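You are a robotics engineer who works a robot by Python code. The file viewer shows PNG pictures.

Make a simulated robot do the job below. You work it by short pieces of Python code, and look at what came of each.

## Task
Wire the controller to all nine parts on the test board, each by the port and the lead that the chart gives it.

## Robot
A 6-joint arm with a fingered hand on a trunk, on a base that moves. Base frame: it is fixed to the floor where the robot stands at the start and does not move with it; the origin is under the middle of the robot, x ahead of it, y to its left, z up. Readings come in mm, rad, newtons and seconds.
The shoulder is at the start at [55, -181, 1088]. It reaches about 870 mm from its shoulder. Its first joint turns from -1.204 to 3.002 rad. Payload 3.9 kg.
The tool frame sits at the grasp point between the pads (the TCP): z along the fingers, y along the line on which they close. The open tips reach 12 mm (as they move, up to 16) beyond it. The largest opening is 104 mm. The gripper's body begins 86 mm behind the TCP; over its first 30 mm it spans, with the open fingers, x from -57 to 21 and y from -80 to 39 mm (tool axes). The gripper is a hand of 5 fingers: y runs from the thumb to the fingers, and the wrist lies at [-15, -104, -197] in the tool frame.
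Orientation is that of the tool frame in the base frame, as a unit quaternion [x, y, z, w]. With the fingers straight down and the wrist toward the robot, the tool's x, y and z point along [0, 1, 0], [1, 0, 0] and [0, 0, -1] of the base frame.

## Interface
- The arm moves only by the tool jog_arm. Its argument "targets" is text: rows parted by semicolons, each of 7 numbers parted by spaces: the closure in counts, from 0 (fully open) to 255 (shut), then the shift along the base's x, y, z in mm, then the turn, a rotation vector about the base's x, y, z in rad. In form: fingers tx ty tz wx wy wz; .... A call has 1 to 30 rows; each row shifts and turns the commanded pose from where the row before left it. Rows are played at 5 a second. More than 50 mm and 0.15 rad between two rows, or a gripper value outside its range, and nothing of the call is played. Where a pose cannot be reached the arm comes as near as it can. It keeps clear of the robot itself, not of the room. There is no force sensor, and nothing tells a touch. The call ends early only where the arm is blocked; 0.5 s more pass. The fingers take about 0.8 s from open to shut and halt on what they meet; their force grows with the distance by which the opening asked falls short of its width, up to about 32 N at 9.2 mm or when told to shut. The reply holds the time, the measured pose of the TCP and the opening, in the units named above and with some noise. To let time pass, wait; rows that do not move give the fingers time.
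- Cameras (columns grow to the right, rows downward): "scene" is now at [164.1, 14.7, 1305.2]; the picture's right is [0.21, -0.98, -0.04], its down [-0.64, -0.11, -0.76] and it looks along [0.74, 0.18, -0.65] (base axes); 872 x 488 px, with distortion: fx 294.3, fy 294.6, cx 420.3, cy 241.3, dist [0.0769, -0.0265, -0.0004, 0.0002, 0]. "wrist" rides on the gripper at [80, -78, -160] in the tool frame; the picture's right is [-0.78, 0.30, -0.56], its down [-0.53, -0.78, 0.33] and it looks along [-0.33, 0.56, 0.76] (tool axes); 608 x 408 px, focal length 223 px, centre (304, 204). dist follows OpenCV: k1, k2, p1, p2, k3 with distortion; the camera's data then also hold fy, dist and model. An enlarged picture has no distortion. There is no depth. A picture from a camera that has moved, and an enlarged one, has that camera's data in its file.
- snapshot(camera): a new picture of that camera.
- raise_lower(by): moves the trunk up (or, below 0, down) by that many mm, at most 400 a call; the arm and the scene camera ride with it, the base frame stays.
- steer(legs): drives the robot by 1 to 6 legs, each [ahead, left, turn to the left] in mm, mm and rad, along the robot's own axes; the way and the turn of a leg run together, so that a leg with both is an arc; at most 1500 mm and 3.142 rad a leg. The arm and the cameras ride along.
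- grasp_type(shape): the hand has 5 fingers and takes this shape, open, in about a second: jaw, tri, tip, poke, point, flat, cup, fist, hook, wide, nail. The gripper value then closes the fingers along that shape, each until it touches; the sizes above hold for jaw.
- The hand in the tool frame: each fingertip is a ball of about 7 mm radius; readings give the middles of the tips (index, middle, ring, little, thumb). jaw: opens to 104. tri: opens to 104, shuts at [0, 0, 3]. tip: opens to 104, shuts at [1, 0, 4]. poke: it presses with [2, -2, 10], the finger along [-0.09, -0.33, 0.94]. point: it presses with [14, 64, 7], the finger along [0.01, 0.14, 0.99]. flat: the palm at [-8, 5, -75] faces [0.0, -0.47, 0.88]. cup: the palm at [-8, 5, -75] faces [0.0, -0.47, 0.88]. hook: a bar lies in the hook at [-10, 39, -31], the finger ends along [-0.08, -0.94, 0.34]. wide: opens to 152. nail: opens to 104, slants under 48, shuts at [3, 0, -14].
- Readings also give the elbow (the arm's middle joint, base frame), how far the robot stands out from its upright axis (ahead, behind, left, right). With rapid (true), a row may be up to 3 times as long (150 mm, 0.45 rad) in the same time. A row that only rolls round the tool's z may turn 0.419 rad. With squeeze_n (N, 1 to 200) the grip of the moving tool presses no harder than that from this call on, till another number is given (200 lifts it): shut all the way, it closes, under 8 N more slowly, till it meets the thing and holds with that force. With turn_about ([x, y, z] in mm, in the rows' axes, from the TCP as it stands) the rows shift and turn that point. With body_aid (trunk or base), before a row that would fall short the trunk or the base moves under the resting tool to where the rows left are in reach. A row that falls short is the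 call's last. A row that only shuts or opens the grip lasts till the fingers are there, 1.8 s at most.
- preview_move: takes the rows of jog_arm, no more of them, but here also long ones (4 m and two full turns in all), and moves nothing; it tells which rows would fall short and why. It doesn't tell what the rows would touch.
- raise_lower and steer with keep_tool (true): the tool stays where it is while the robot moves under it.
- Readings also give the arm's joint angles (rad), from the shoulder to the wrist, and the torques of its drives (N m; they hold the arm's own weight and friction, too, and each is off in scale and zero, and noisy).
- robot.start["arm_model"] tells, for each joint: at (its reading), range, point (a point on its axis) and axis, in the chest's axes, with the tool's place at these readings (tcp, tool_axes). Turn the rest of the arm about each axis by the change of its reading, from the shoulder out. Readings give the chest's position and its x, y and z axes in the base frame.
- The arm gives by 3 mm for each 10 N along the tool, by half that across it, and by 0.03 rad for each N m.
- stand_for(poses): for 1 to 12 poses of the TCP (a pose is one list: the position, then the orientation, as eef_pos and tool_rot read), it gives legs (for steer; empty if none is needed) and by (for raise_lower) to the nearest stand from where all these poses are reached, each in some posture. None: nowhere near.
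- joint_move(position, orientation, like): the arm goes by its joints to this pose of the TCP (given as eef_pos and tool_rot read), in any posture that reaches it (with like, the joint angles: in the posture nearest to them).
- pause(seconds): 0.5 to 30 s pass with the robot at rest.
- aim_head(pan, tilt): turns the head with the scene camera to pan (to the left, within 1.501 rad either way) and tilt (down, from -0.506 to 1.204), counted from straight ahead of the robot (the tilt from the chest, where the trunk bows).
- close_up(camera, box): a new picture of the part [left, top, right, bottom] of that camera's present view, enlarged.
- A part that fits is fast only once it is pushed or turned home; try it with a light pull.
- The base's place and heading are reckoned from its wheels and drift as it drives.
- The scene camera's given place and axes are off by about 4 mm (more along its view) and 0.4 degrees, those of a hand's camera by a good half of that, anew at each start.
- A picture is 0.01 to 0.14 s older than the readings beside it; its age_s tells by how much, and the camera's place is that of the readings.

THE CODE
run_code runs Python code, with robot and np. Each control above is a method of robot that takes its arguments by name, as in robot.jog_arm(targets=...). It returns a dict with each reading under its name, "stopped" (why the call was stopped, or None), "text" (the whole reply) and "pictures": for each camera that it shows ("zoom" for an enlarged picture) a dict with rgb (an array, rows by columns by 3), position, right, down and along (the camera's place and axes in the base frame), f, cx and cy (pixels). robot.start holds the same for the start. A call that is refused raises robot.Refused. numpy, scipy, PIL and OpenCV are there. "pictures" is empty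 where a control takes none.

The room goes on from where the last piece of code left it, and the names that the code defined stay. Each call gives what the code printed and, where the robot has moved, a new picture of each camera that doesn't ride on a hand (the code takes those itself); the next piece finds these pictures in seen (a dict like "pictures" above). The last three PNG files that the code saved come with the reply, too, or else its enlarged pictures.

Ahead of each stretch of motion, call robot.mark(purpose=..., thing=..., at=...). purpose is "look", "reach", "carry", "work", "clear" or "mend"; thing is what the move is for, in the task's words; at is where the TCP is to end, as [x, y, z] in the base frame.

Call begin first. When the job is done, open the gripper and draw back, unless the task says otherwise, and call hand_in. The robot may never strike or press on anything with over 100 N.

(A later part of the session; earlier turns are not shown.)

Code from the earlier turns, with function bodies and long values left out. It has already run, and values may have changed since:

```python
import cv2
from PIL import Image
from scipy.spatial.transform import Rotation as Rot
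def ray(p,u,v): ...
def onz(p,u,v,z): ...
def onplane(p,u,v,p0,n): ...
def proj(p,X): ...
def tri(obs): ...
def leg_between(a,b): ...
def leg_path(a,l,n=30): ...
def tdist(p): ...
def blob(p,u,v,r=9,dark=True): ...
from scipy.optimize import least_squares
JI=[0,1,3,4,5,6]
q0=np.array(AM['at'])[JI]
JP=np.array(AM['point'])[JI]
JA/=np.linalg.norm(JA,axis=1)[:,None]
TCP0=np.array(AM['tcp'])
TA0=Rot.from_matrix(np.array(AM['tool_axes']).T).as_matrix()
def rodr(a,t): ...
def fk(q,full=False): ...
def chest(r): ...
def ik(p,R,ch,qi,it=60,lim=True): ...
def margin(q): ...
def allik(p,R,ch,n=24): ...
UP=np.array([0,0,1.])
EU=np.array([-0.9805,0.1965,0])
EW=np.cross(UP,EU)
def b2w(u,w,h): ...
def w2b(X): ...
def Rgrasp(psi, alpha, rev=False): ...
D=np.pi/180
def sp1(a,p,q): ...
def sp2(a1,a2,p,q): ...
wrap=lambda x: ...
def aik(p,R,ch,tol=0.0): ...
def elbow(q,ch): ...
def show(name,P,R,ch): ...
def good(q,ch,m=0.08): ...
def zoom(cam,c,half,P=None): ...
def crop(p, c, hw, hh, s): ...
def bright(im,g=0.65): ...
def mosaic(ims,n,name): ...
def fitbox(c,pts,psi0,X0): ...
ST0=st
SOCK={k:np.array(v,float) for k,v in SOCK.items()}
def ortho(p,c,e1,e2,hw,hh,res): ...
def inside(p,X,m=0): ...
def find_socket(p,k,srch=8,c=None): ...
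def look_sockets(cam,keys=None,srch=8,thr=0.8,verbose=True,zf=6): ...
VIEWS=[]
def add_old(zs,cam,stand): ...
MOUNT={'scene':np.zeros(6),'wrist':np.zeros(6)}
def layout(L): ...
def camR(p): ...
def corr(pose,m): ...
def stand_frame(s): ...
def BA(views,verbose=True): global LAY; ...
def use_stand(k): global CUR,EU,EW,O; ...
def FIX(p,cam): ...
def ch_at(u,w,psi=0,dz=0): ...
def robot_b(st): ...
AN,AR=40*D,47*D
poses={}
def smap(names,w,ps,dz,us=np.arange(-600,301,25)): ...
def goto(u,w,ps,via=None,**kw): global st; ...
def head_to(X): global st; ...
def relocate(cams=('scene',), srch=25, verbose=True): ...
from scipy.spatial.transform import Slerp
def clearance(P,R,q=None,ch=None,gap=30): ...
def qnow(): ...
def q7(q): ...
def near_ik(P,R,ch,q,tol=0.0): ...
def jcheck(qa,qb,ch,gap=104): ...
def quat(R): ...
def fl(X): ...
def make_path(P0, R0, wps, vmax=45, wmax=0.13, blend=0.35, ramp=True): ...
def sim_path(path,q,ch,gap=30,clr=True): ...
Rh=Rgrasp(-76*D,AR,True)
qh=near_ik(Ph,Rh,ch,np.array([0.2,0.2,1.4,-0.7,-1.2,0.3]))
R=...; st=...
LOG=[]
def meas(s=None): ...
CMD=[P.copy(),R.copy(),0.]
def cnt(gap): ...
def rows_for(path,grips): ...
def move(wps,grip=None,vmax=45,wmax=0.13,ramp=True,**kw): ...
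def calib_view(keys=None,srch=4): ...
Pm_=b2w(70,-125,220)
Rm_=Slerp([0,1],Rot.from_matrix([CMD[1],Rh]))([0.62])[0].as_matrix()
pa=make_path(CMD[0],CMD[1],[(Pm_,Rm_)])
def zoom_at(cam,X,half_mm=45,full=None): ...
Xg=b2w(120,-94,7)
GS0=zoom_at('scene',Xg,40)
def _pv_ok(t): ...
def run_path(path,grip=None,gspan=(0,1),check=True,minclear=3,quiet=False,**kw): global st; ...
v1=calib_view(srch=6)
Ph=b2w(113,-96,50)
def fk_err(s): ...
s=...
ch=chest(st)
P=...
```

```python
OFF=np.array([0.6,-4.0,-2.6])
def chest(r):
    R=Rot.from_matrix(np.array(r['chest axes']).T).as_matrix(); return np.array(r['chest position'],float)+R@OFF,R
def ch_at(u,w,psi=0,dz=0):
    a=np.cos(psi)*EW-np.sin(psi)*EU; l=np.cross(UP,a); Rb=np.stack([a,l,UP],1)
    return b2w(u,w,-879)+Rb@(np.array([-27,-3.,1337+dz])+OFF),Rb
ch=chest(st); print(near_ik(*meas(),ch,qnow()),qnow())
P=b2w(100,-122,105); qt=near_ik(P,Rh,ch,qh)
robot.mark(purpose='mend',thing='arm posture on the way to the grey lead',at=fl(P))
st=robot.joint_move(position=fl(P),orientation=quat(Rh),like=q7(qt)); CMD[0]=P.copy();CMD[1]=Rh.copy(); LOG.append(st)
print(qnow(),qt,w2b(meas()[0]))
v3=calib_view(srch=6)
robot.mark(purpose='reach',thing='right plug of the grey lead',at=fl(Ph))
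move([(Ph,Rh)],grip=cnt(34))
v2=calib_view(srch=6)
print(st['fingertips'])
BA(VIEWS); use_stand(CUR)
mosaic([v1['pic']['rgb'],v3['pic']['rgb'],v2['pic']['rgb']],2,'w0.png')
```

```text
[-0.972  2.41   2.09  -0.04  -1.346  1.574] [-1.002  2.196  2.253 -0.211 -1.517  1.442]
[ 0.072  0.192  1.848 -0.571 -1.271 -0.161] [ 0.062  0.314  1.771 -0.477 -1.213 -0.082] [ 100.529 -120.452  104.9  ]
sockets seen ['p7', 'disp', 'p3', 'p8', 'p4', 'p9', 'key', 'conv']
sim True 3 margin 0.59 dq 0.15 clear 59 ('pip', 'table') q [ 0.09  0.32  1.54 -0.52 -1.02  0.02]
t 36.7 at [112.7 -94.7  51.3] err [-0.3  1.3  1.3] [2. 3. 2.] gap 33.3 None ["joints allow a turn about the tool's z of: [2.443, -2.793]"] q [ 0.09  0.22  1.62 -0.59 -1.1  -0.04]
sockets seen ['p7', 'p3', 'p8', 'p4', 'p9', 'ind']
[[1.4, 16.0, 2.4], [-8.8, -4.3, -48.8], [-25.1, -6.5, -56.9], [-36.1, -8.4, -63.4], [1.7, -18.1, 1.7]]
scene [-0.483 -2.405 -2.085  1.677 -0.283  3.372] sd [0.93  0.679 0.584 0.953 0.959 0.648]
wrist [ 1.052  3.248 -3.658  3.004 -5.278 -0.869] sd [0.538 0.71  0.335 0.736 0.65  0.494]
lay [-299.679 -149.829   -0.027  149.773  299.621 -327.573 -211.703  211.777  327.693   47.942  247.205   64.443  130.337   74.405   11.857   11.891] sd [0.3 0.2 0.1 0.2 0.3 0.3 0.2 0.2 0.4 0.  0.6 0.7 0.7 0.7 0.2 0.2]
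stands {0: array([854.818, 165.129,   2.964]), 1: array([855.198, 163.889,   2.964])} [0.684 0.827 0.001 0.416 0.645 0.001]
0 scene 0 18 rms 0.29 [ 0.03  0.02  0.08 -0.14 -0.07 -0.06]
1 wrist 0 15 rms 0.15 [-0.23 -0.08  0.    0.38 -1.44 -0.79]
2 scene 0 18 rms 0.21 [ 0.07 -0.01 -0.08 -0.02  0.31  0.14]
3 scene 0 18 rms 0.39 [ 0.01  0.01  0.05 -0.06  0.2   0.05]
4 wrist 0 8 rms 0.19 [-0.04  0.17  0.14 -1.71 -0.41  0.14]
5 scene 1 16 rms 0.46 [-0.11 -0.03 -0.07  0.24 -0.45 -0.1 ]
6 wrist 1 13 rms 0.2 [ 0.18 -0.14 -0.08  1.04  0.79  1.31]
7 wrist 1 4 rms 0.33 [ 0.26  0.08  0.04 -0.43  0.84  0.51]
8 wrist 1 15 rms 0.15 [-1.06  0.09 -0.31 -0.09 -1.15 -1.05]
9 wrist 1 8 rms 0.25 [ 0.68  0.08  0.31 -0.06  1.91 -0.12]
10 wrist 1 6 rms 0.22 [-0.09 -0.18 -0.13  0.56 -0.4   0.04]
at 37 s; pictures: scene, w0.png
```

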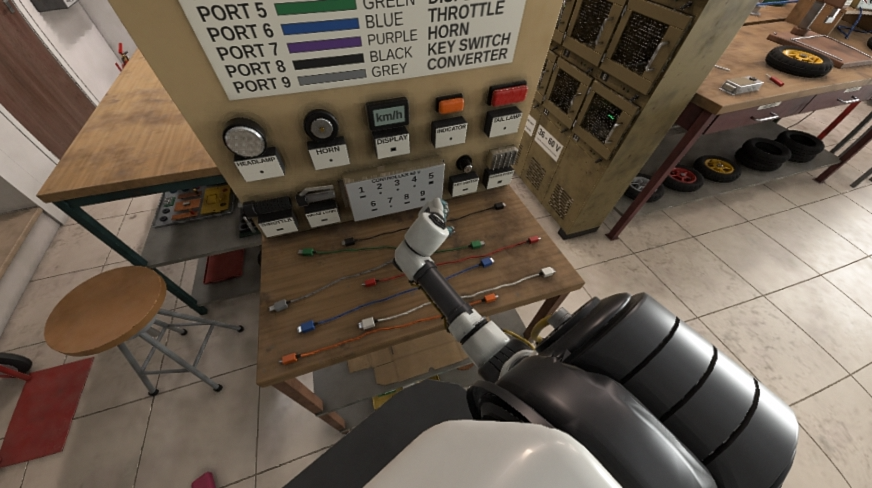

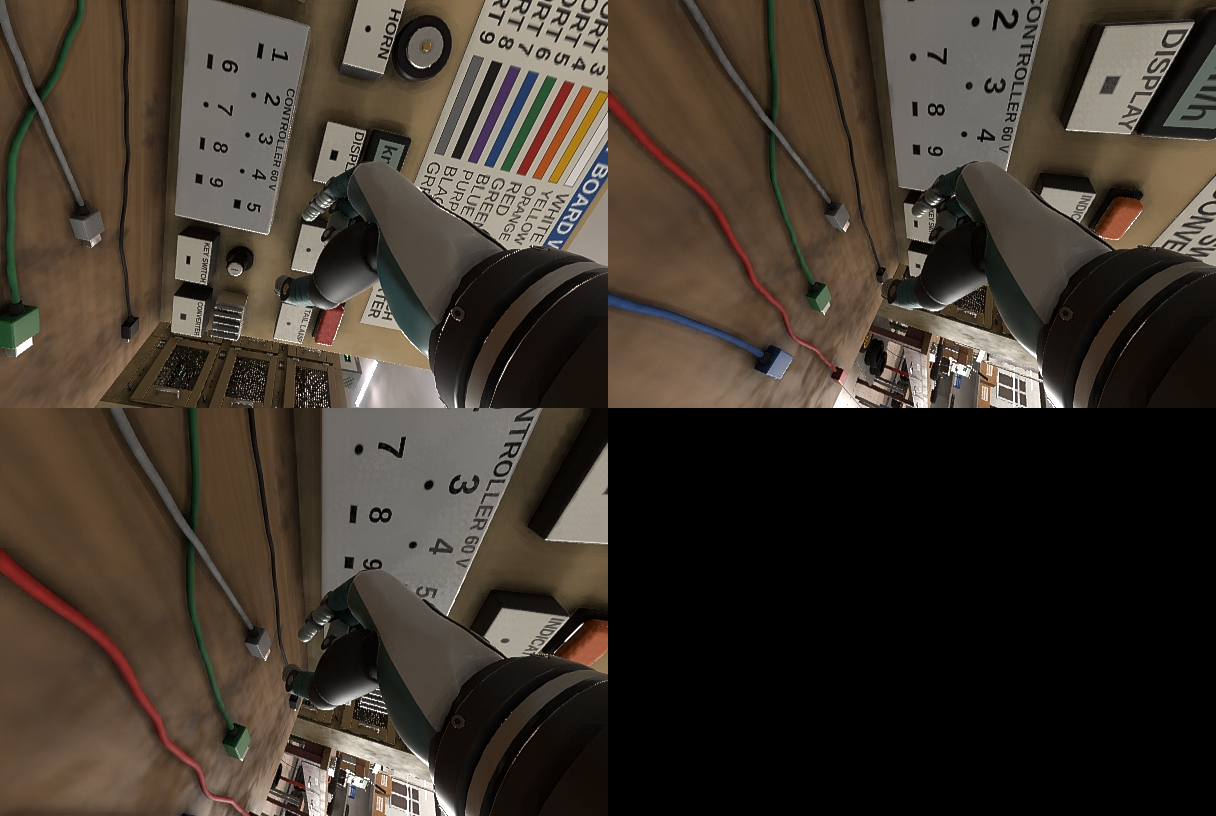

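```python
def fkj(q):
    R=np.eye(3);t=np.zeros(3);pts=np.empty((6,3));axs=np.empty((6,3))
    for i in range(6):
        pts[i]=R@JP[i]+t;axs[i]=R@JA[i]
        d=q[i]-q0[i];Ri=I3+np.sin(d)*KK[i]+(1-np.cos(d))*KK2[i]; t=t+R@(JP[i]-Ri@JP[i]); R=R@Ri
    return R@TCP0+t,R@TA0,pts,axs
I3=np.eye(3);KK=[np.array([[0,-a[2],a[1]],[a[2],0,-a[0]],[-a[1],a[0],0]]) for a in JA];KK2=[k@k for k in KK]
def nik(p,R,ch,qi,it=25,damp=4.):
    pc=ch[1].T@(np.array(p)-ch[0]);Rc=ch[1].T@R;q=np.array(qi,float)
    for _ in range(it):
        a,B,pts,axs=fkj(q); e=np.r_[pc-a,200*cv2.Rodrigues(Rc@B.T)[0].ravel()]; n=np.linalg.norm(e)
        if n<0.1: break
        d=a-pts; J=np.vstack([(axs[:,[1,2,0]]*d[:,[2,0,1]]-axs[:,[2,0,1]]*d[:,[1,2,0]]).T,200*axs.T])
        dq=J.T@np.linalg.solve(J@J.T+damp*np.eye(6),e); m=np.abs(dq).max()
        q=q+(dq*0.35/m if m>0.35 else dq)
    return q,n
def smin(q):
    a,B,pts,axs=fkj(q); J=np.vstack([np.cross(axs,a-pts).T,200*axs.T]); return np.linalg.svd(J,compute_uv=False)[-1]
def near_ik(P,R,ch,q,tol=0.0):
    qn,e=nik(P,R,ch,q)
    return qn if e<0.5 and margin(qn)>=-tol else None
SEEDS={'Np':[0.2,0.1,1.4,0.4,-0.7,0.3],'Ni':[0.5,0.2,1.2,-0.7,-1.3,2.2],'Rp':[0.1,0.25,1.4,-0.6,-1.05,0.1],'Ri':[0.3,0.5,1.2,1.2,-0.85,-2.0]}
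def seed_of(n): return np.array(SEEDS[('R' if n.endswith('*') else 'N')+('p' if n.rstrip('*')[-1] in 'LR' else 'i')])
ch=chest(st); print(near_ik(*meas(),ch,np.array(SEEDS['Rp'])),qnow())
for n in ['greyR*','p9*','blackR*','key*','blackL','p8','greyL','conv','blueR*','p6*','blueL','thr','whiteR*','p1*','whiteL','brake']:
    q,e=nik(*poses[n],ch,seed_of(n)); print(n,q.round(2),round(e,1),round(margin(q),2),round(smin(q)),elbow(q,ch).round())
GW0=zoom_at('wrist',Xg,35)
P,R=meas(); F0=zoom_at('wrist',P,45)
mosaic([bright(GW0['rgb']),bright(F0['rgb']),bright(GS0['rgb'][40:448,132:740])],2,'m.png')
```

```text
[ 0.095  0.216  1.623 -0.592 -1.102 -0.041] [ 0.091  0.22   1.623 -0.59  -1.1   -0.038]
greyR* [ 0.2   0.16  1.34 -0.79 -1.15  0.25] 0.1 0.56 87 [  36. -500.  142.]
p9* [ 0.17  0.75  1.56  1.27 -0.86 -1.69] 0.0 0.96 63 [ 206. -465.  223.]
blackR* [ 0.29  0.55  0.99 -0.44 -0.83  0.25] 0.1 0.95 69 [ 143. -446.  194.]
key* [ 0.29  0.94  1.1   1.74 -0.97 -2.18] 0.0 0.82 50 [ 241. -439.  277.]
blackL [ 0.36  0.14  1.36  0.54 -0.89  0.44] 0.0 0.54 78 [  14. -456.  160.]
p8 [ 0.42  0.04  1.26 -0.82 -1.35  2.2 ] 0.0 0.44 94 [ -24. -451.  166.]
greyL [ 0.13 -0.47  1.54 -0.09 -0.83  0.47] 0.0 -0.07 82 [-147. -593.  168.]
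conv [ 0.25  0.68  1.12 -0.19 -1.01  2.18] 0.0 0.82 85 [ 182. -450.  214.]
blueR* [-0.26  0.31  1.81 -0.67 -1.23  0.33] 0.0 0.71 91 [ 130. -623.  144.]
p6* [ 0.3   0.33  1.62  0.77 -1.02 -1.55] 0.0 0.73 83 [  77. -457.  166.]
blueL [-0.15 -0.53  1.89 -0.01 -0.92  0.28] 0.0 -0.13 90 [-136. -676.  170.]
thr [ 1.23 -0.41 -0.3  -1.07 -1.38  3.12] 82.5 -0.33 26 [-205. -371.  383.]
whiteR* [-0.86  0.95  1.9  -0.43 -1.15  1.02] 0.0 0.29 41 [ 313. -637.  308.]
p1* [ 0.37  0.28  1.72  0.67 -1.16 -1.45] 0.0 0.68 89 [  57. -443.  170.]
whiteL [-0.39 -0.12  2.18  0.3  -0.96  0.42] 0.0 0.28 81 [  12. -712.  141.]
brake [ 0.86 -0.31  0.38 -1.15 -1.34  2.72] 0.0 0.09 35 [-164. -397.  274.]
at 37 s; pictures: m.png
```

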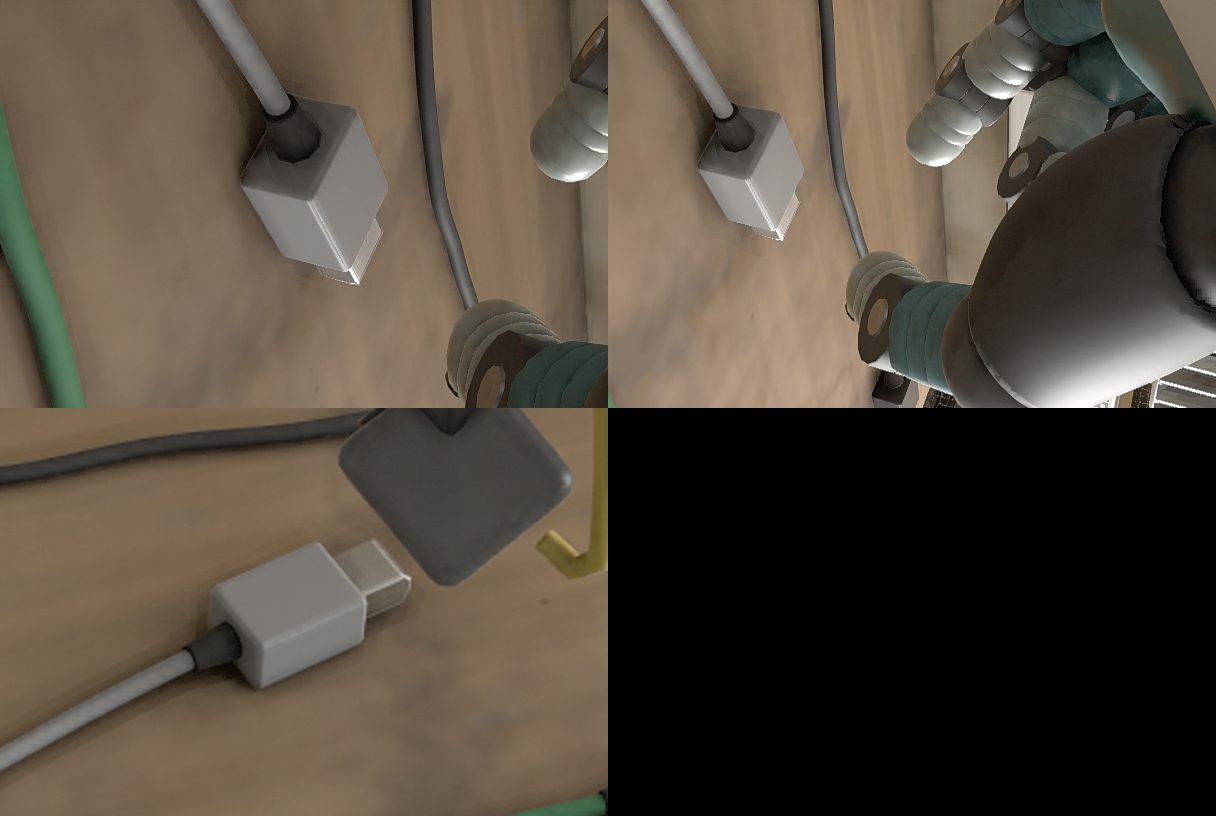

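```python
sn=robot.snapshot(camera='wrist'); print(sn['text'])
for s in LOG: print(s['finger_gap'],s['fingertips'][0],s['fingertips'][4])
# ---- plug model and edge fit
DIM={'s':dict(L=26,W=18,H=13.6,nl=12,nw=12,nh=8),'f':dict(L=26,W=18.5,H=13,nl=9,nw=14,nh=4.5),'r':dict(L=26,W=13.5,H=13,nl=9,nw=5.5,nh=5.5)}
_sp=np.array([[np.cos(a)*np.cos(b),np.sin(a)*np.cos(b),np.sin(b)] for a in np.linspace(0,np.pi/2,4) for b in np.linspace(0,np.pi/2,4)])
def parts_of(kind,d=None):
    d=d or DIM[kind]; r=d.get('r',1.0); h=np.array([d['L'],d['W'],d['H']])/2
    body=np.vstack([(h-r+r*_sp)*np.array(s) for s in [(a,b,c) for a in(1,-1) for b in(1,-1) for c in(1,-1)]])
    x0=d['L']/2;x1=x0+d['nl'];an=np.linspace(0,2*np.pi,20,endpoint=False);ch_=d.get('ch',1.0);cl=d.get('cl',1.5)
    if kind=='r':
        ring=lambda x,r_:np.stack([np.full(20,x),r_*np.cos(an),r_*np.sin(an)],1)
        nose=np.vstack([ring(x0,d['nw']/2),ring(x1-cl,d['nw']/2),ring(x1,d['nw']/2-ch_)])
    else:
        rect=lambda x,c:np.array([[x,a*(d['nw']/2-c),b*(d['nh']/2-c)] for a in(1,-1) for b in(1,-1)])
        nose=np.vstack([rect(x0,0),rect(x1-cl,0),rect(x1,ch_)])
    boot=np.vstack([np.stack([np.full(20,x),r_*np.cos(an),r_*np.sin(an)],1) for x,r_ in((-x0,d.get('b0',4.0)),(-x0-d.get('bl',10),d.get('b1',2.9)))])
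    return [body,nose,boot]
def sil_samples(p,X,R,parts,step=6,occl=None):
    cx=(R.T@(p['position']-X))[0]; L2=parts[0][:,0].max()
    uvs=[proj(p,X+v@R.T) for v in parts]; idx=[cv2.convexHull(u.astype(np.float32),returnPoints=False).ravel() for u in uvs]
    hulls=[u[i].astype(np.float32) for u,i in zip(uvs,idx)]; out=[]
    front={0:[1] if cx>L2 else [2] if cx<-L2 else [],1:[] if cx>L2 else [0,2],2:[] if cx<-L2 else [0,1]}
    if abs(cx)<=L2: front[0]=[]
    H,W=p['rgb'].shape[:2]
    for k in range(3):
        cen=hulls[k].mean(0)
        for a,b in zip(idx[k],np.roll(idx[k],-1)):
            d=uvs[k][b]-uvs[k][a];l=np.linalg.norm(d)
            if l<step*0.6: continue
            if k>0 and abs(abs(parts[k][a,0])-L2)<1e-6 and abs(abs(parts[k][b,0])-L2)<1e-6 and not((k==1 and cx>L2) or (k==2 and cx<-L2)): continue
            n=np.array([d[1],-d[0]])/l
            if n@(uvs[k][a]-cen)<0: n=-n
            m=max(1,int(l/step))
            for t in (np.arange(m)+0.5)/m:
                uv=uvs[k][a]+t*d
                if not(8<uv[0]<W-8 and 8<uv[1]<H-8): continue
                if any(cv2.pointPolygonTest(hulls[j],(float(uv[0]),float(uv[1])),True)>-2 for j in front[k]): continue
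                if occl is not None and occl[int(uv[1]),int(uv[0])]: continue
                out.append((k,a,b,t,n[0],n[1]))
    return np.array(out),hulls
def edge_search(p,uv,n,rng_px):
    if 'sm' not in p: p['sm']=cv2.GaussianBlur(np.sqrt(p['rgb'].astype(np.float32)+4)*16,(0,0),0.9)
    s=np.arange(-rng_px-1,rng_px+1.01,0.5); t=np.stack([-n[:,1],n[:,0]],1); prof=0
    for o in(-2,0,2):
        G=(uv[:,None]+o*t[:,None]+s[None,:,None]*n[:,None]).astype(np.float32)
        prof=prof+cv2.remap(p['sm'],G[...,0],G[...,1],cv2.INTER_LINEAR,borderMode=cv2.BORDER_REPLICATE)/3
    df=prof[:,4:]-prof[:,:-4]; lum=df.mean(2); g=np.sqrt(lum**2+6*((df-lum[...,None])**2).sum(2)); s=s[2:-2]
    sc=g*np.exp(-0.5*(s/(0.8*rng_px))**2)
    pk=np.zeros_like(g,bool); pk[:,1:-1]=(g[:,1:-1]>=g[:,:-2])&(g[:,1:-1]>=g[:,2:]); sc=sc*pk
    i=np.clip(sc.argmax(1),1,len(s)-2);ar=np.arange(len(i));a,b,c=g[ar,i-1],g[ar,i],g[ar,i+1]
    off=np.clip(0.5*(a-c)/(a-2*b+c-1e-9),-1,1)
    return s[i]+0.5*off,np.where(sc.max(1)>0,b,0)
def fit_plug(pics,X,R,kind,sig_t=(5,5,5),sig_r=(.2,.2,.2),ranges=(3,2,1.2,.8,.6),free=(),pivot=None,verbose=False):
    # sig_t, sig_r: prior spreads along and about the plug's own axes
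    d=dict(DIM[kind]); x=np.r_[np.zeros(6),[d.get(k,{'r':1,'ch':1,'cl':1.5,'b0':4,'b1':2.9,'bl':10}.get(k)) for k in free]]; xp=x.copy()
    sg=np.r_[sig_t,sig_r,np.full(len(free),1.5)]
    def pose(x): return X+R@x[:3],R@Rot.from_rotvec(x[3:6]).as_matrix(),{**d,**dict(zip(free,x[6:]))}
    for rg in ranges:
        Xc,Rc,dc=pose(x);pp=parts_of(kind,dc);data=[]
        for p in pics:
            sc=p['f']/((Xc-p['position'])@p['along'])
            S,_=sil_samples(p,Xc,Rc,pp,step=max(3,sc*0.9),occl=p.get('occl'))
            if len(S)==0: continue
            off=np.cumsum([0]+[len(v) for v in pp]); ia=(off[S[:,0].astype(int)]+S[:,1]).astype(int);ib=(off[S[:,0].astype(int)]+S[:,2]).astype(int);t=S[:,3:4];n=S[:,4:6]
            V=np.vstack(pp);uv=np.atleast_2d(proj(p,Xc+(V[ia]*(1-t)+V[ib]*t)@Rc.T))
            s_,g=edge_search(p,uv,n,max(2.5,rg*sc)); w=np.clip((g-2)/8,0,1)*np.where(S[:,0]==2,0.5,1)*p.get('wt',1)
            data.append((p,ia,ib,t,n,uv+s_[:,None]*n,w,sc))
        def res(x,raw=False):
            Xc,Rc,dc=pose(x);V=np.vstack(parts_of(kind,dc)) if free else np.vstack(pp);o=[]
            for p,ia,ib,t,n,tg,w,sc in data:
                e=((np.atleast_2d(proj(p,Xc+(V[ia]*(1-t)+V[ib]*t)@Rc.T))-tg)*n).sum(1)/sc
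                if raw: o.append((e,w)); continue
                c=max(0.15,rg*0.25); o.append(np.sign(e)*np.sqrt(w*np.log1p((e/c)**2))*c/0.35)
            return o if raw else np.r_[np.concatenate(o),(x-xp)/sg]
        s=least_squares(res,x,x_scale=np.r_[1,1,1,.05,.05,.05,np.ones(len(free))],max_nfev=12); x=s.x
    Xc,Rc,dc=pose(x); rr=res(x,True)
    info=dict(inl=[round(float((w*(abs(e)<0.3)).sum()/len(w)),2) for e,w in rr],n=[len(e) for e,w in rr],sd=np.sqrt(np.diag(np.linalg.pinv(s.jac.T@s.jac))),x=x,dim=dc)
    return Xc,Rc,info
def overlay(p,X,R,kind,d=None,extra=(),g=0.65,size=None):
    im=np.ascontiguousarray(bright(p['rgb'],g)); pp=parts_of(kind,d); S,_=sil_samples(p,X,R,pp,step=5,occl=p.get('occl'))
    for k,a,b,t,_,_ in S:
        v=pp[int(k)];uv=proj(p,X+R@(v[int(a)]*(1-t)+v[int(b)]*t)); cv2.circle(im,(int(uv[0]*16),int(uv[1]*16)),12,(0,255,255),-1,cv2.LINE_AA,4)
    for c,r_ in extra:
        uv=proj(p,c);cv2.circle(im,(int(uv[0]*16),int(uv[1]*16)),int(16*r_*p['f']/((c-p['position'])@p['along'])),(255,0,255),1,cv2.LINE_AA,4)
    if im.shape[1]>608: im=im[40:448,132:740]
    return im
def Rplug(psi):
    a=np.cos(psi)*EW-np.sin(psi)*EU; return np.stack([a,np.cross(UP,a),UP],1)
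def plug_desc(X,R):
    a=R[:,0]; return 'at %s head %.1f pitch %.1f roll %.1f'%(w2b(X).round(2),np.arctan2(-a@EU,a@EW)/D,np.arcsin(a[2])/D,np.arcsin(R[2,1])/D)
GS0n=dict(GS0)
X0,e=tri([(GS0,132+300,40+205),(GW0,315,185)]); print(w2b(X0),e)
```

```text
taken
58.3 [-0.1, 34.7, 4.0] [0.0, -37.2, 3.4]
63.0 [-0.3, 38.5, 4.1] [0.0, -40.1, 3.6]
33.3 [1.4, 16.0, 2.4] [1.7, -18.1, 1.7]
[118.885 -93.836   7.015] [np.float64(1.6668477429856214), np.float64(1.6668477429855035)]
at 37 s; pictures: none, as the robot has not moved
```

```python
def FIX(p,cam):
    raw=p.get('raw') or {k:np.array(p[k]) for k in('position','right','down','along')}
    q=dict(p); c,R=corr(raw,MOUNT[cam]); q['raw']=raw;q['cam']=cam; q['position']=c;q['right'],q['down'],q['along']=R.T; return q
m=np.array([-1.072,-0.859,-1.372,1.098e-3,0.806e-3,3.469e-3]); Rr=camR(GS0)@Rot.from_rotvec(m[3:]).as_matrix().T
GS0['raw']=dict(position=GS0['position']-Rr@m[:3],right=Rr[:,0],down=Rr[:,1],along=Rr[:,2]); GS0=FIX(GS0,'scene')
st=robot.pause(seconds=0.5); print(st['finger_gap'],st['fingertips'],w2b(meas()[0]))
X0,e=tri([(GS0,132+292,40+205),(GW0,315,185)]); print(w2b(X0),e)
X,R,inf=fit_plug([GS0,GW0],X0,Rplug(-76*D),'s')
print(plug_desc(X,R),inf['inl'])
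X,R,inf=fit_plug([GS0,GW0],X,R,'s',ranges=(1.5,1,.8,.6,.5),free=('L','W','H','nl','nw','nh','b0','b1','bl'))
print(plug_desc(X,R),inf)
P_,R_=meas(); tips=[(P_+R_@np.array(t),7) for t in st['fingertips']]
F0=zoom_at('wrist',P_,45)
mosaic([overlay(GS0,X,R,'s',inf['dim']),overlay(GW0,X,R,'s',inf['dim']),overlay(F0,X,R,'s',inf['dim'],tips)],2,'m.png')
```

```text
31.9 [[0.7, 22.7, 4.3], [-8.6, -3.8, -46.3], [-25.2, -7.1, -55.9], [-35.9, -7.9, -61.5], [-0.5, -25.2, 2.9]] [113.281 -97.939  49.9  ]
[117.853 -93.189   8.074] [np.float64(0.2763242748100115), np.float64(0.27632427480971383)]
at [115.95 -94.37   9.61] head -78.3 pitch -0.5 roll -0.7 [0.48, 0.62]
at [116.23 -94.76   9.54] head -78.6 pitch 0.8 roll -0.0 {'inl': [0.83, 0.45], 'n': [154, 135], 'sd': array([0.118, 0.103, 0.123, 0.016, 0.009, 0.007, 0.151, 0.156, 0.195, 0.199, 0.235, 0.336, 0.194, 0.261, 0.404]), 'x': array([ 0.194, -0.443, -0.076,  0.013, -0.023, -0.005, 25.73 , 18.903, 13.385, 11.366, 11.247,  8.786,  3.914,  2.922,  9.701]), 'dim': {'L': np.float64(25.73025803479635), 'W': np.float64(18.902606977169942), 'H': np.float64(13.385454329656218), 'nl': np.float64(11.366000607240016), 'nw': np.float64(11.246719575222567), 'nh': np.float64(8.786329189008706), 'b0': np.float64(3.9142860022074926), 'b1': np.float64(2.9224273515517107), 'bl': np.float64(9.701309358236662)}}
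at 37 s; pictures: scene, m.png
```

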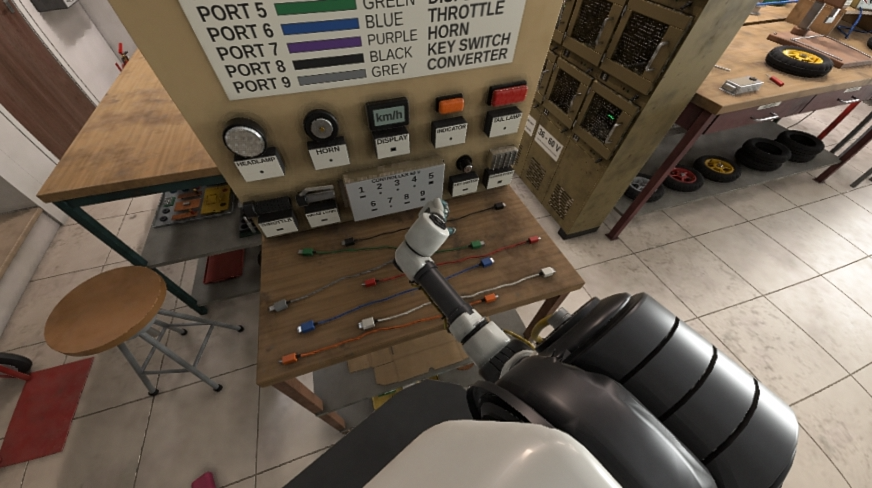

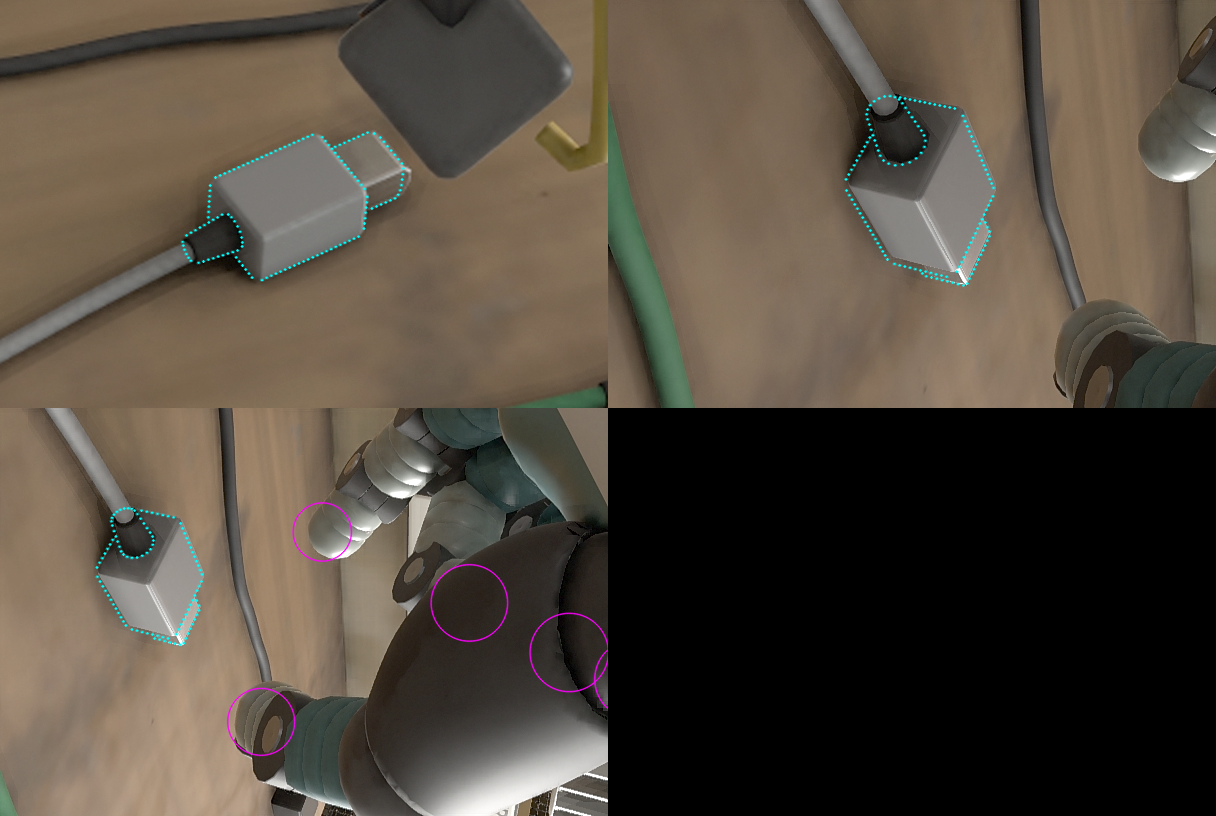

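```python
DIM['s'].update(L=26,W=18.4,H=13.4,nl=11.7,nw=11.8,nh=8.3,bl=9.8)
HT=2.7   # table level in my board frame
PP=np.array([0.3,-1.0,3.6])
def settle(t=0.5):
    global st
    st=robot.pause(seconds=t); LOG.append(st); Pm,Rm=meas(); e=Pm-CMD[0]
    print('settled',w2b(Pm).round(1),'err',np.array([e@EU,e@EW,e[2]]).round(1),(1000*Rot.from_matrix(Rm@CMD[1].T).as_rotvec()).round(),'gap',st['finger_gap'],st['fingertips'][0],st['fingertips'][4])
def grasp_pose(X,R,rev,back=3,hc=7.8,alpha=None):
    a=R[:,0];psi=np.arctan2(-a@EU,a@EW); Rg=Rgrasp(psi,alpha or (AR if rev else AN),rev)
    c=X-back*Rplug(psi)[:,0]; c[2]=879+HT+hc
    return c-Rg@PP,Rg
XP,RP=X,R
Pg,Rg=grasp_pose(XP,RP,True)
robot.mark(purpose='reach',thing='right plug of the grey lead',at=fl(Pg))
move([(Pg+UP*1.5,Rg)],vmax=14)
settle()
P_,R_=meas(); tips=[(P_+R_@np.array(t),7) for t in (st['fingertips'][0],st['fingertips'][4])]
print([w2b(t[0]) for t in tips])
F0=zoom_at('wrist',XP,40); S0=zoom_at('scene',XP,130)
mosaic([overlay(F0,XP,RP,'s',None,tips),bright(S0['rgb'][40:448,132:740])],2,'m.png')
```

```text
sim True 5 margin 0.59 dq 0.05 clear 23 ('pip', 'table') q [ 0.11  0.18  1.48 -0.68 -1.03  0.08]
t 38.5 at [112.3 -93.1  15.2] err [1.6 1.7 0.5] [-2.  2. -0.] gap 32.6 None ["joints allow a turn about the tool's z of: [1.92, -2.443]"] q [ 0.11  0.19  1.48 -0.69 -1.03  0.09]
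settled [112.1 -93.4  15. ] err [1.4 1.5 0.3] [-3.  0. -2.] gap 32.6 [0.7, 22.7, 4.3] [-0.5, -25.2, 2.9]
[array([110.247, -70.59 ,  11.62 ]), array([ 119.385, -117.616,   13.319])]
at 39 s; pictures: scene, m.png
```

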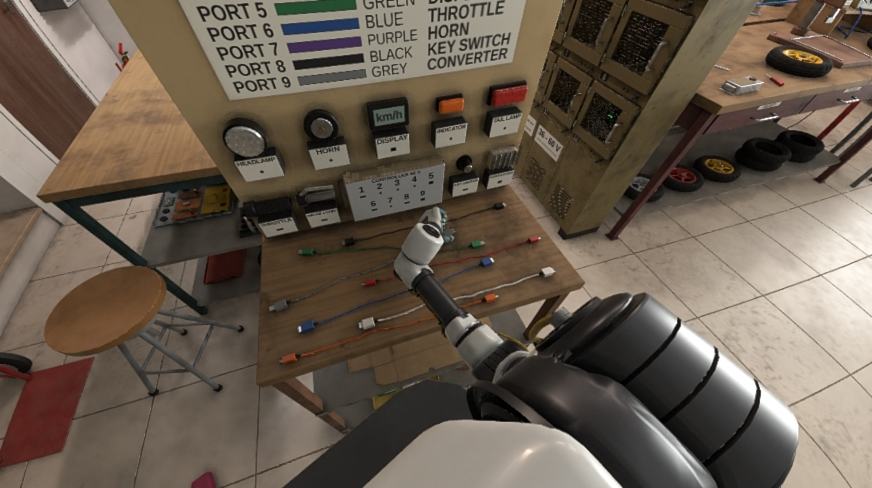

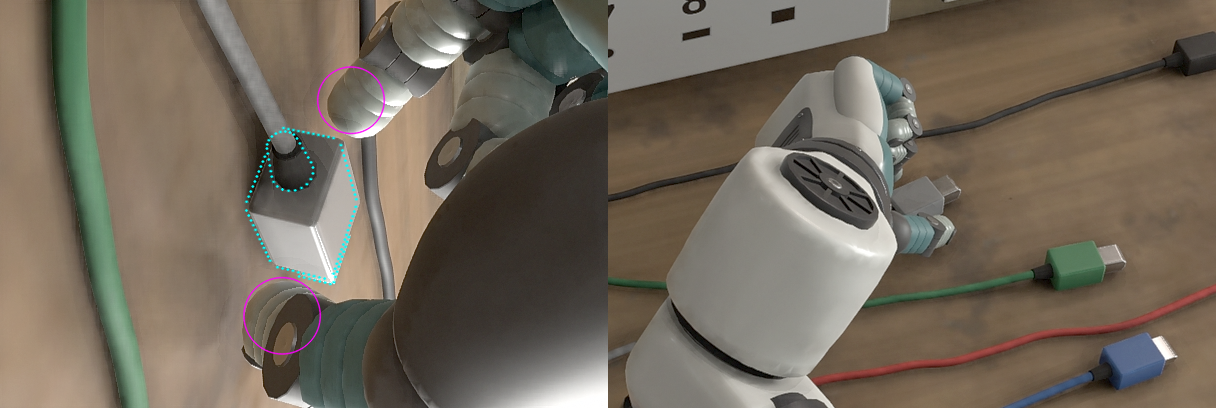

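```python
def step(du=0,dw=0,dh=0): return CMD[0]+du*EU+dw*EW+dh*UP
Pn=step(-1.2,-1.2,-2.0)
run_path([(Pn,CMD[1])]*5,grip=[CMD[2],190,205,225,255],check=False)
settle()
P_,R_=meas(); tips=[(P_+R_@np.array(t),7) for t in (st['fingertips'][0],st['fingertips'][4])]
print([w2b(t[0]) for t in tips])
F0=zoom_at('wrist',XP,28); S0=zoom_at('scene',XP,36)
X,R,inf=fit_plug([F0,S0],XP,RP,'s'); print(plug_desc(X,R),inf['inl'])
mosaic([overlay(F0,X,R,'s',None,tips),overlay(S0,X,R,'s',None,tips)],2,'m.png')
```

```text
t 40.9 at [109.6 -94.4  12.1] err [ 0.1  1.6 -0.6] [-2.  3. -0.] gap 16.0 None ["joints allow a turn about the tool's z of: [1.92, -2.443]"] q [ 0.1   0.19  1.47 -0.69 -1.02  0.1 ]
settled [109.6 -94.4  12.1] err [ 0.1  1.6 -0.6] [-2.  3. -0.] gap 15.9 [1.6, 13.7, 2.8] [0.2, -13.0, 2.4]
[array([107.854, -80.806,   9.05 ]), array([ 113.754, -106.856,   10.297])]
at [116.55 -93.32   9.12] head -79.2 pitch 0.2 roll -0.7 [0.53, 0.55]
at 41 s; pictures: scene, m.png
```

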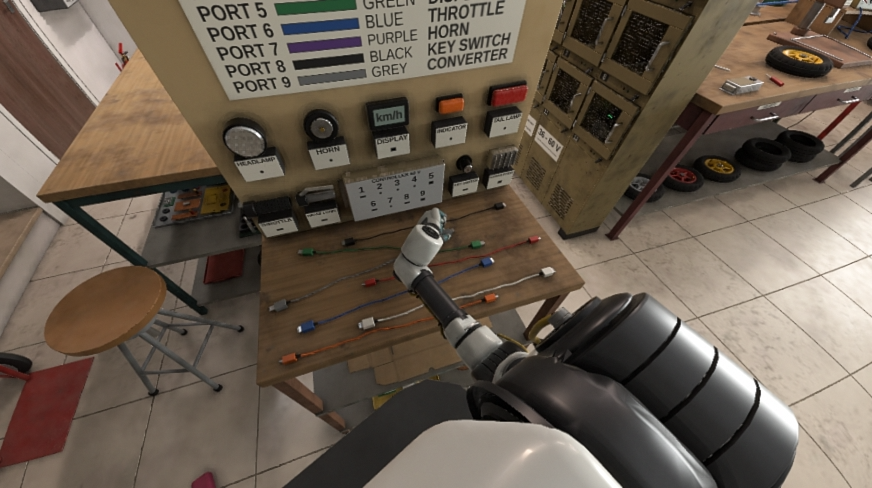

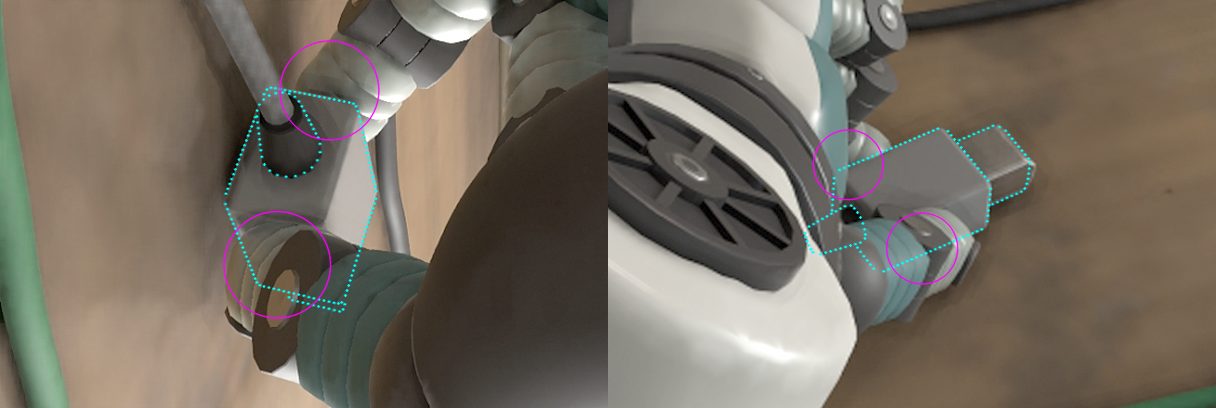

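```python
def tool_from_cam(p):
    # tool pose belonging to a wrist picture (finer than the rounded readings)
    raw=p['raw']; Rc=camR(raw); R=Rc@RWC.T; return raw['position']-R@TWC,R
# nominal wrist camera mount, from readings at rest
Wf=FIX(robot.snapshot(camera='wrist')['pictures']['wrist'],'wrist')
P_,R_=meas(); RWC=R_.T@camR(Wf['raw']); TWC=R_.T@(Wf['raw']['position']-P_); print(RWC.T,TWC)
def set_hold(X,R,kind):
    global G
    P_,R_=meas(); G=dict(X=R_.T@(X-P_),R=R_.T@R,kind=kind)
def held(P_=None,R_=None):
    if P_ is None: P_,R_=meas()
    return P_+R_@G['X'],R_@G['R']
def tiplen(kind): return DIM[kind]['L']/2+DIM[kind]['nl']
def tool_for(Xtip,Rp):
    R_=Rp@G['R'].T; return Xtip-Rp[:,0]*tiplen(G['kind'])-R_@G['X'],R_
set_hold(X,R,'s'); print(G)
Pt,Rt=tool_for(b2w(*SOCK['p9'])-EW*20,Rplug(0))
Rmid=Slerp([0,1],Rot.from_matrix([CMD[1],Rt]))([0.12])[0].as_matrix()
robot.mark(purpose='carry',thing='grey plug to port 9',at=fl(Pt))
move([(step(-6,2,35),Rmid),(Pt,Rt)],wmax=0.12)
settle()
X,R=held(); print(plug_desc(X,R))
F0=zoom_at('wrist',X+R[:,0]*12,38); S0=zoom_at('scene',X+R[:,0]*12,50)
Wf=FIX(robot.snapshot(camera='wrist')['pictures']['wrist'],'wrist')
mosaic([overlay(F0,X,R,'s'),overlay(S0,X,R,'s'),Wf['rgb']],2,'m.png')
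```

```text
[[-0.778  0.296 -0.555]
 [-0.535 -0.776  0.336]
 [-0.331  0.558  0.761]] [  80.279  -78.384 -160.573]
{'X': array([-2.594, -0.277,  7.186]), 'R': array([[-0.682,  0.004, -0.732],
       [-0.01 ,  1.   ,  0.014],
       [ 0.732,  0.017, -0.682]]), 'kind': 's'}
sim True 14 margin 0.59 dq 0.23 clear 31 ('pip', 'table') q [ 0.01  0.85  1.71  1.32 -0.75 -1.6 ]
t 44.7 at [ 72.1 -51.4  78.7] err [0.4 0.3 1.3] [-3.  1. -1.] gap 15.5 None ["joints allow a turn about the tool's z of: [0.873, -1.745]"] q [-0.    0.86  1.72  1.32 -0.74 -1.6 ]
settled [ 72.1 -51.2  79.1] err [0.3 0.5 1.7] [-3.  1. -1.] gap 15.5 [1.6, 13.7, 2.8] [0.8, -13.1, 1.5]
at [ 72.25 -44.15  76.12] head -0.1 pitch 0.2 roll -0.0
at 45 s; pictures: scene, m.png
```

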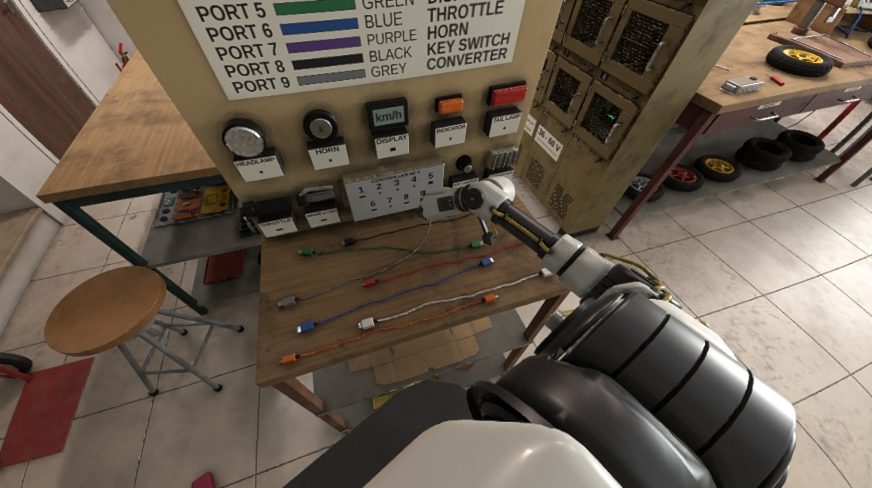

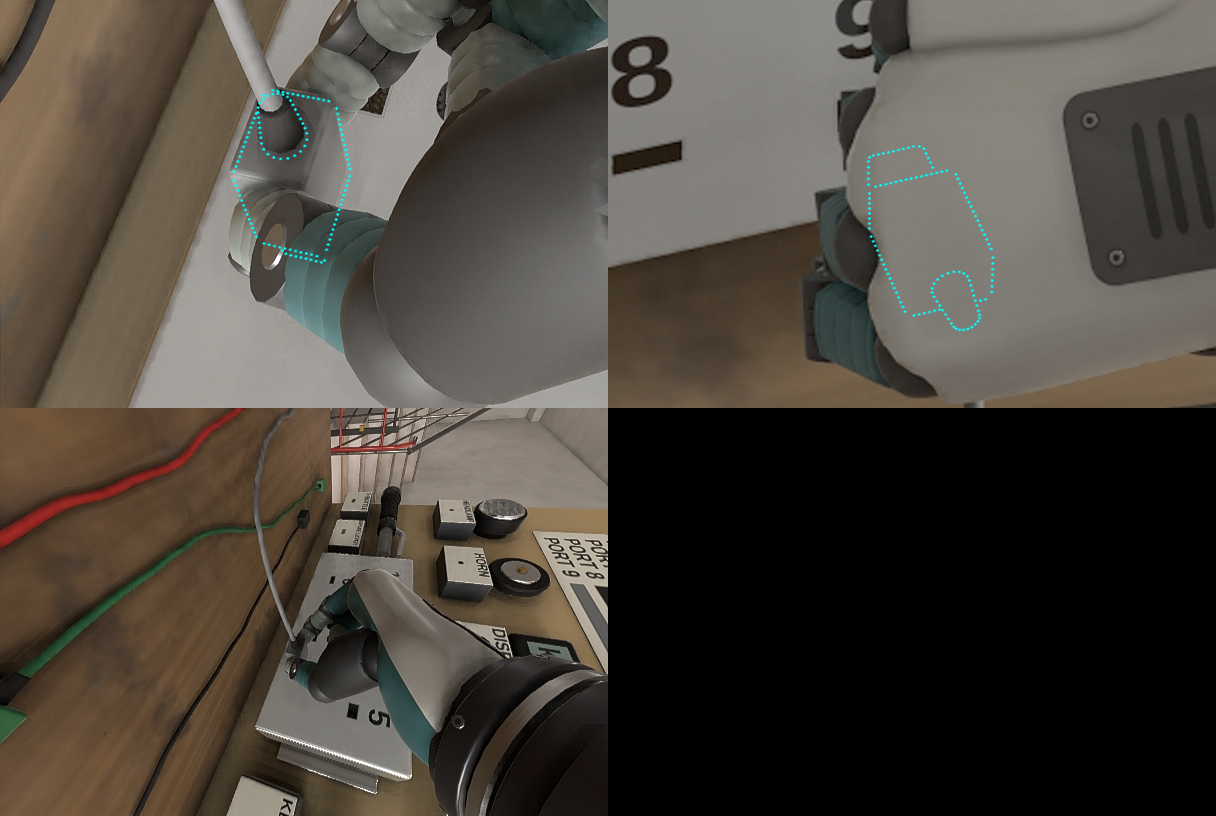

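```python
def enh(im,lo=1,hi=99.5):
    a,b=np.percentile(im,[lo,hi]); return (255*np.clip((im.astype(float)-a)/(b-a),0,1)**0.8).astype(np.uint8)
def avg_zoom(cam,X,half,n=3):
    full=FIX(robot.snapshot(camera=cam)['pictures'][cam],cam)
    zs=[zoom_at(cam,X,half,full) for _ in range(n)]; z=dict(zs[0]); z['rgb']=np.mean([q['rgb'] for q in zs],0).round().astype(np.uint8); return z
F0=avg_zoom('wrist',X,22)
Image.fromarray(enh(F0['rgb'])).resize((1216,816),Image.LANCZOS).save('m.png')
```

```text
at 45 s; pictures: m.png
```

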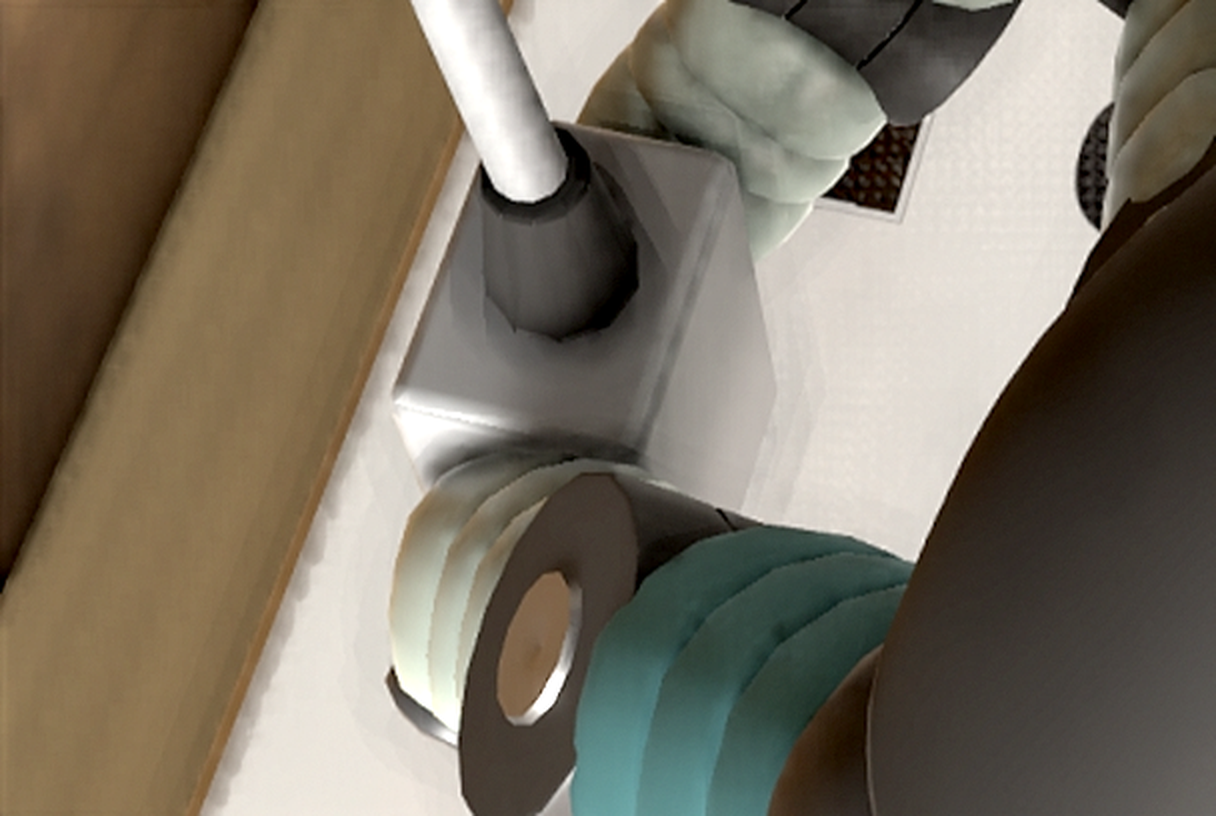

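```python
_poly=np.array([(375,505),(420,470),(500,435),(600,440),(660,460),(760,505),(895,540),(950,425),(1040,295),(1216,110),(3000,110),(3000,3000),(375,3000)],float)/2
THUMB=np.stack([(_poly[:,0]-F0['cx'])/F0['f'],(_poly[:,1]-F0['cy'])/F0['f']],1)
def mask_thumb(p,shift=(0,0)):
    m=np.zeros(p['rgb'].shape[:2],np.uint8); cv2.fillPoly(m,[np.round((THUMB+shift)*p['f']+[p['cx'],p['cy']]).astype(np.int32)],1); p['occl']=m>0; return p
mask_thumb(F0)
X,R=held()
X1,R1,inf=fit_plug([F0],X,R,'s',sig_t=(0.5,1,1),sig_r=(.05,.2,.06),ranges=(1.5,1,.7,.5,.4))
print(plug_desc(X,R)); print(plug_desc(X1,R1),inf['inl'],inf['sd'],inf['x'])
print('tip',w2b(X1+R1[:,0]*tiplen('s')),SOCK['p9'])
v=look_sockets('wrist',srch=3,thr=0.9)
Image.fromarray(overlay(F0,X1,R1,'s')).resize((1216,816),Image.LANCZOS).save('m.png')
```

```text
at [ 72.25 -44.15  76.12] head -0.1 pitch 0.2 roll -0.0
at [ 71.6  -44.36  75.22] head -0.7 pitch -0.2 roll -0.1 [0.62] [0.462 0.324 0.192 0.017 0.011 0.019] [-0.216  0.646 -0.898 -0.001  0.008 -0.011]
tip [ 71.906 -19.66   75.113] [71.913  0.    74.405]
wrist thr 0.98 [ 3.7 -0. ] [15.5  6. ]
wrist head 0.99 [ 3.8 -1.6] [6.8 6.7]
wrist brake 0.97 [2.9 0.2] [15.7  6.3]
wrist horn 0.98 [ 2.4 -1.3] [6.7 6.6]
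wrist p1 0.34 [5.7 3.7] [14.4  8.7]
wrist p6 0.98 [1.8 0.4] [15.1  5.7]
wrist p2 0.18 [-4.   5.2] [8.7 5.9]
wrist p7 0.42 [ 3.8 -3. ] [8.6 5. ]
wrist disp 0.01 [4.2 3.9] [14.7 10.4]
wrist p3 0.39 [3.8 4.2] [7.3 7.2]
wrist p8 0.44 [-1.5  1.1] [17.1  8.8]
wrist p4 0.41 [-1.9  4. ] [9.9 5.7]
wrist p9 0.09 [-0.4 -3.2] [10.  11.7]
wrist p5 0.98 [0.3 0.2] [12.9  8.9]
at 45 s; pictures: m.png
```

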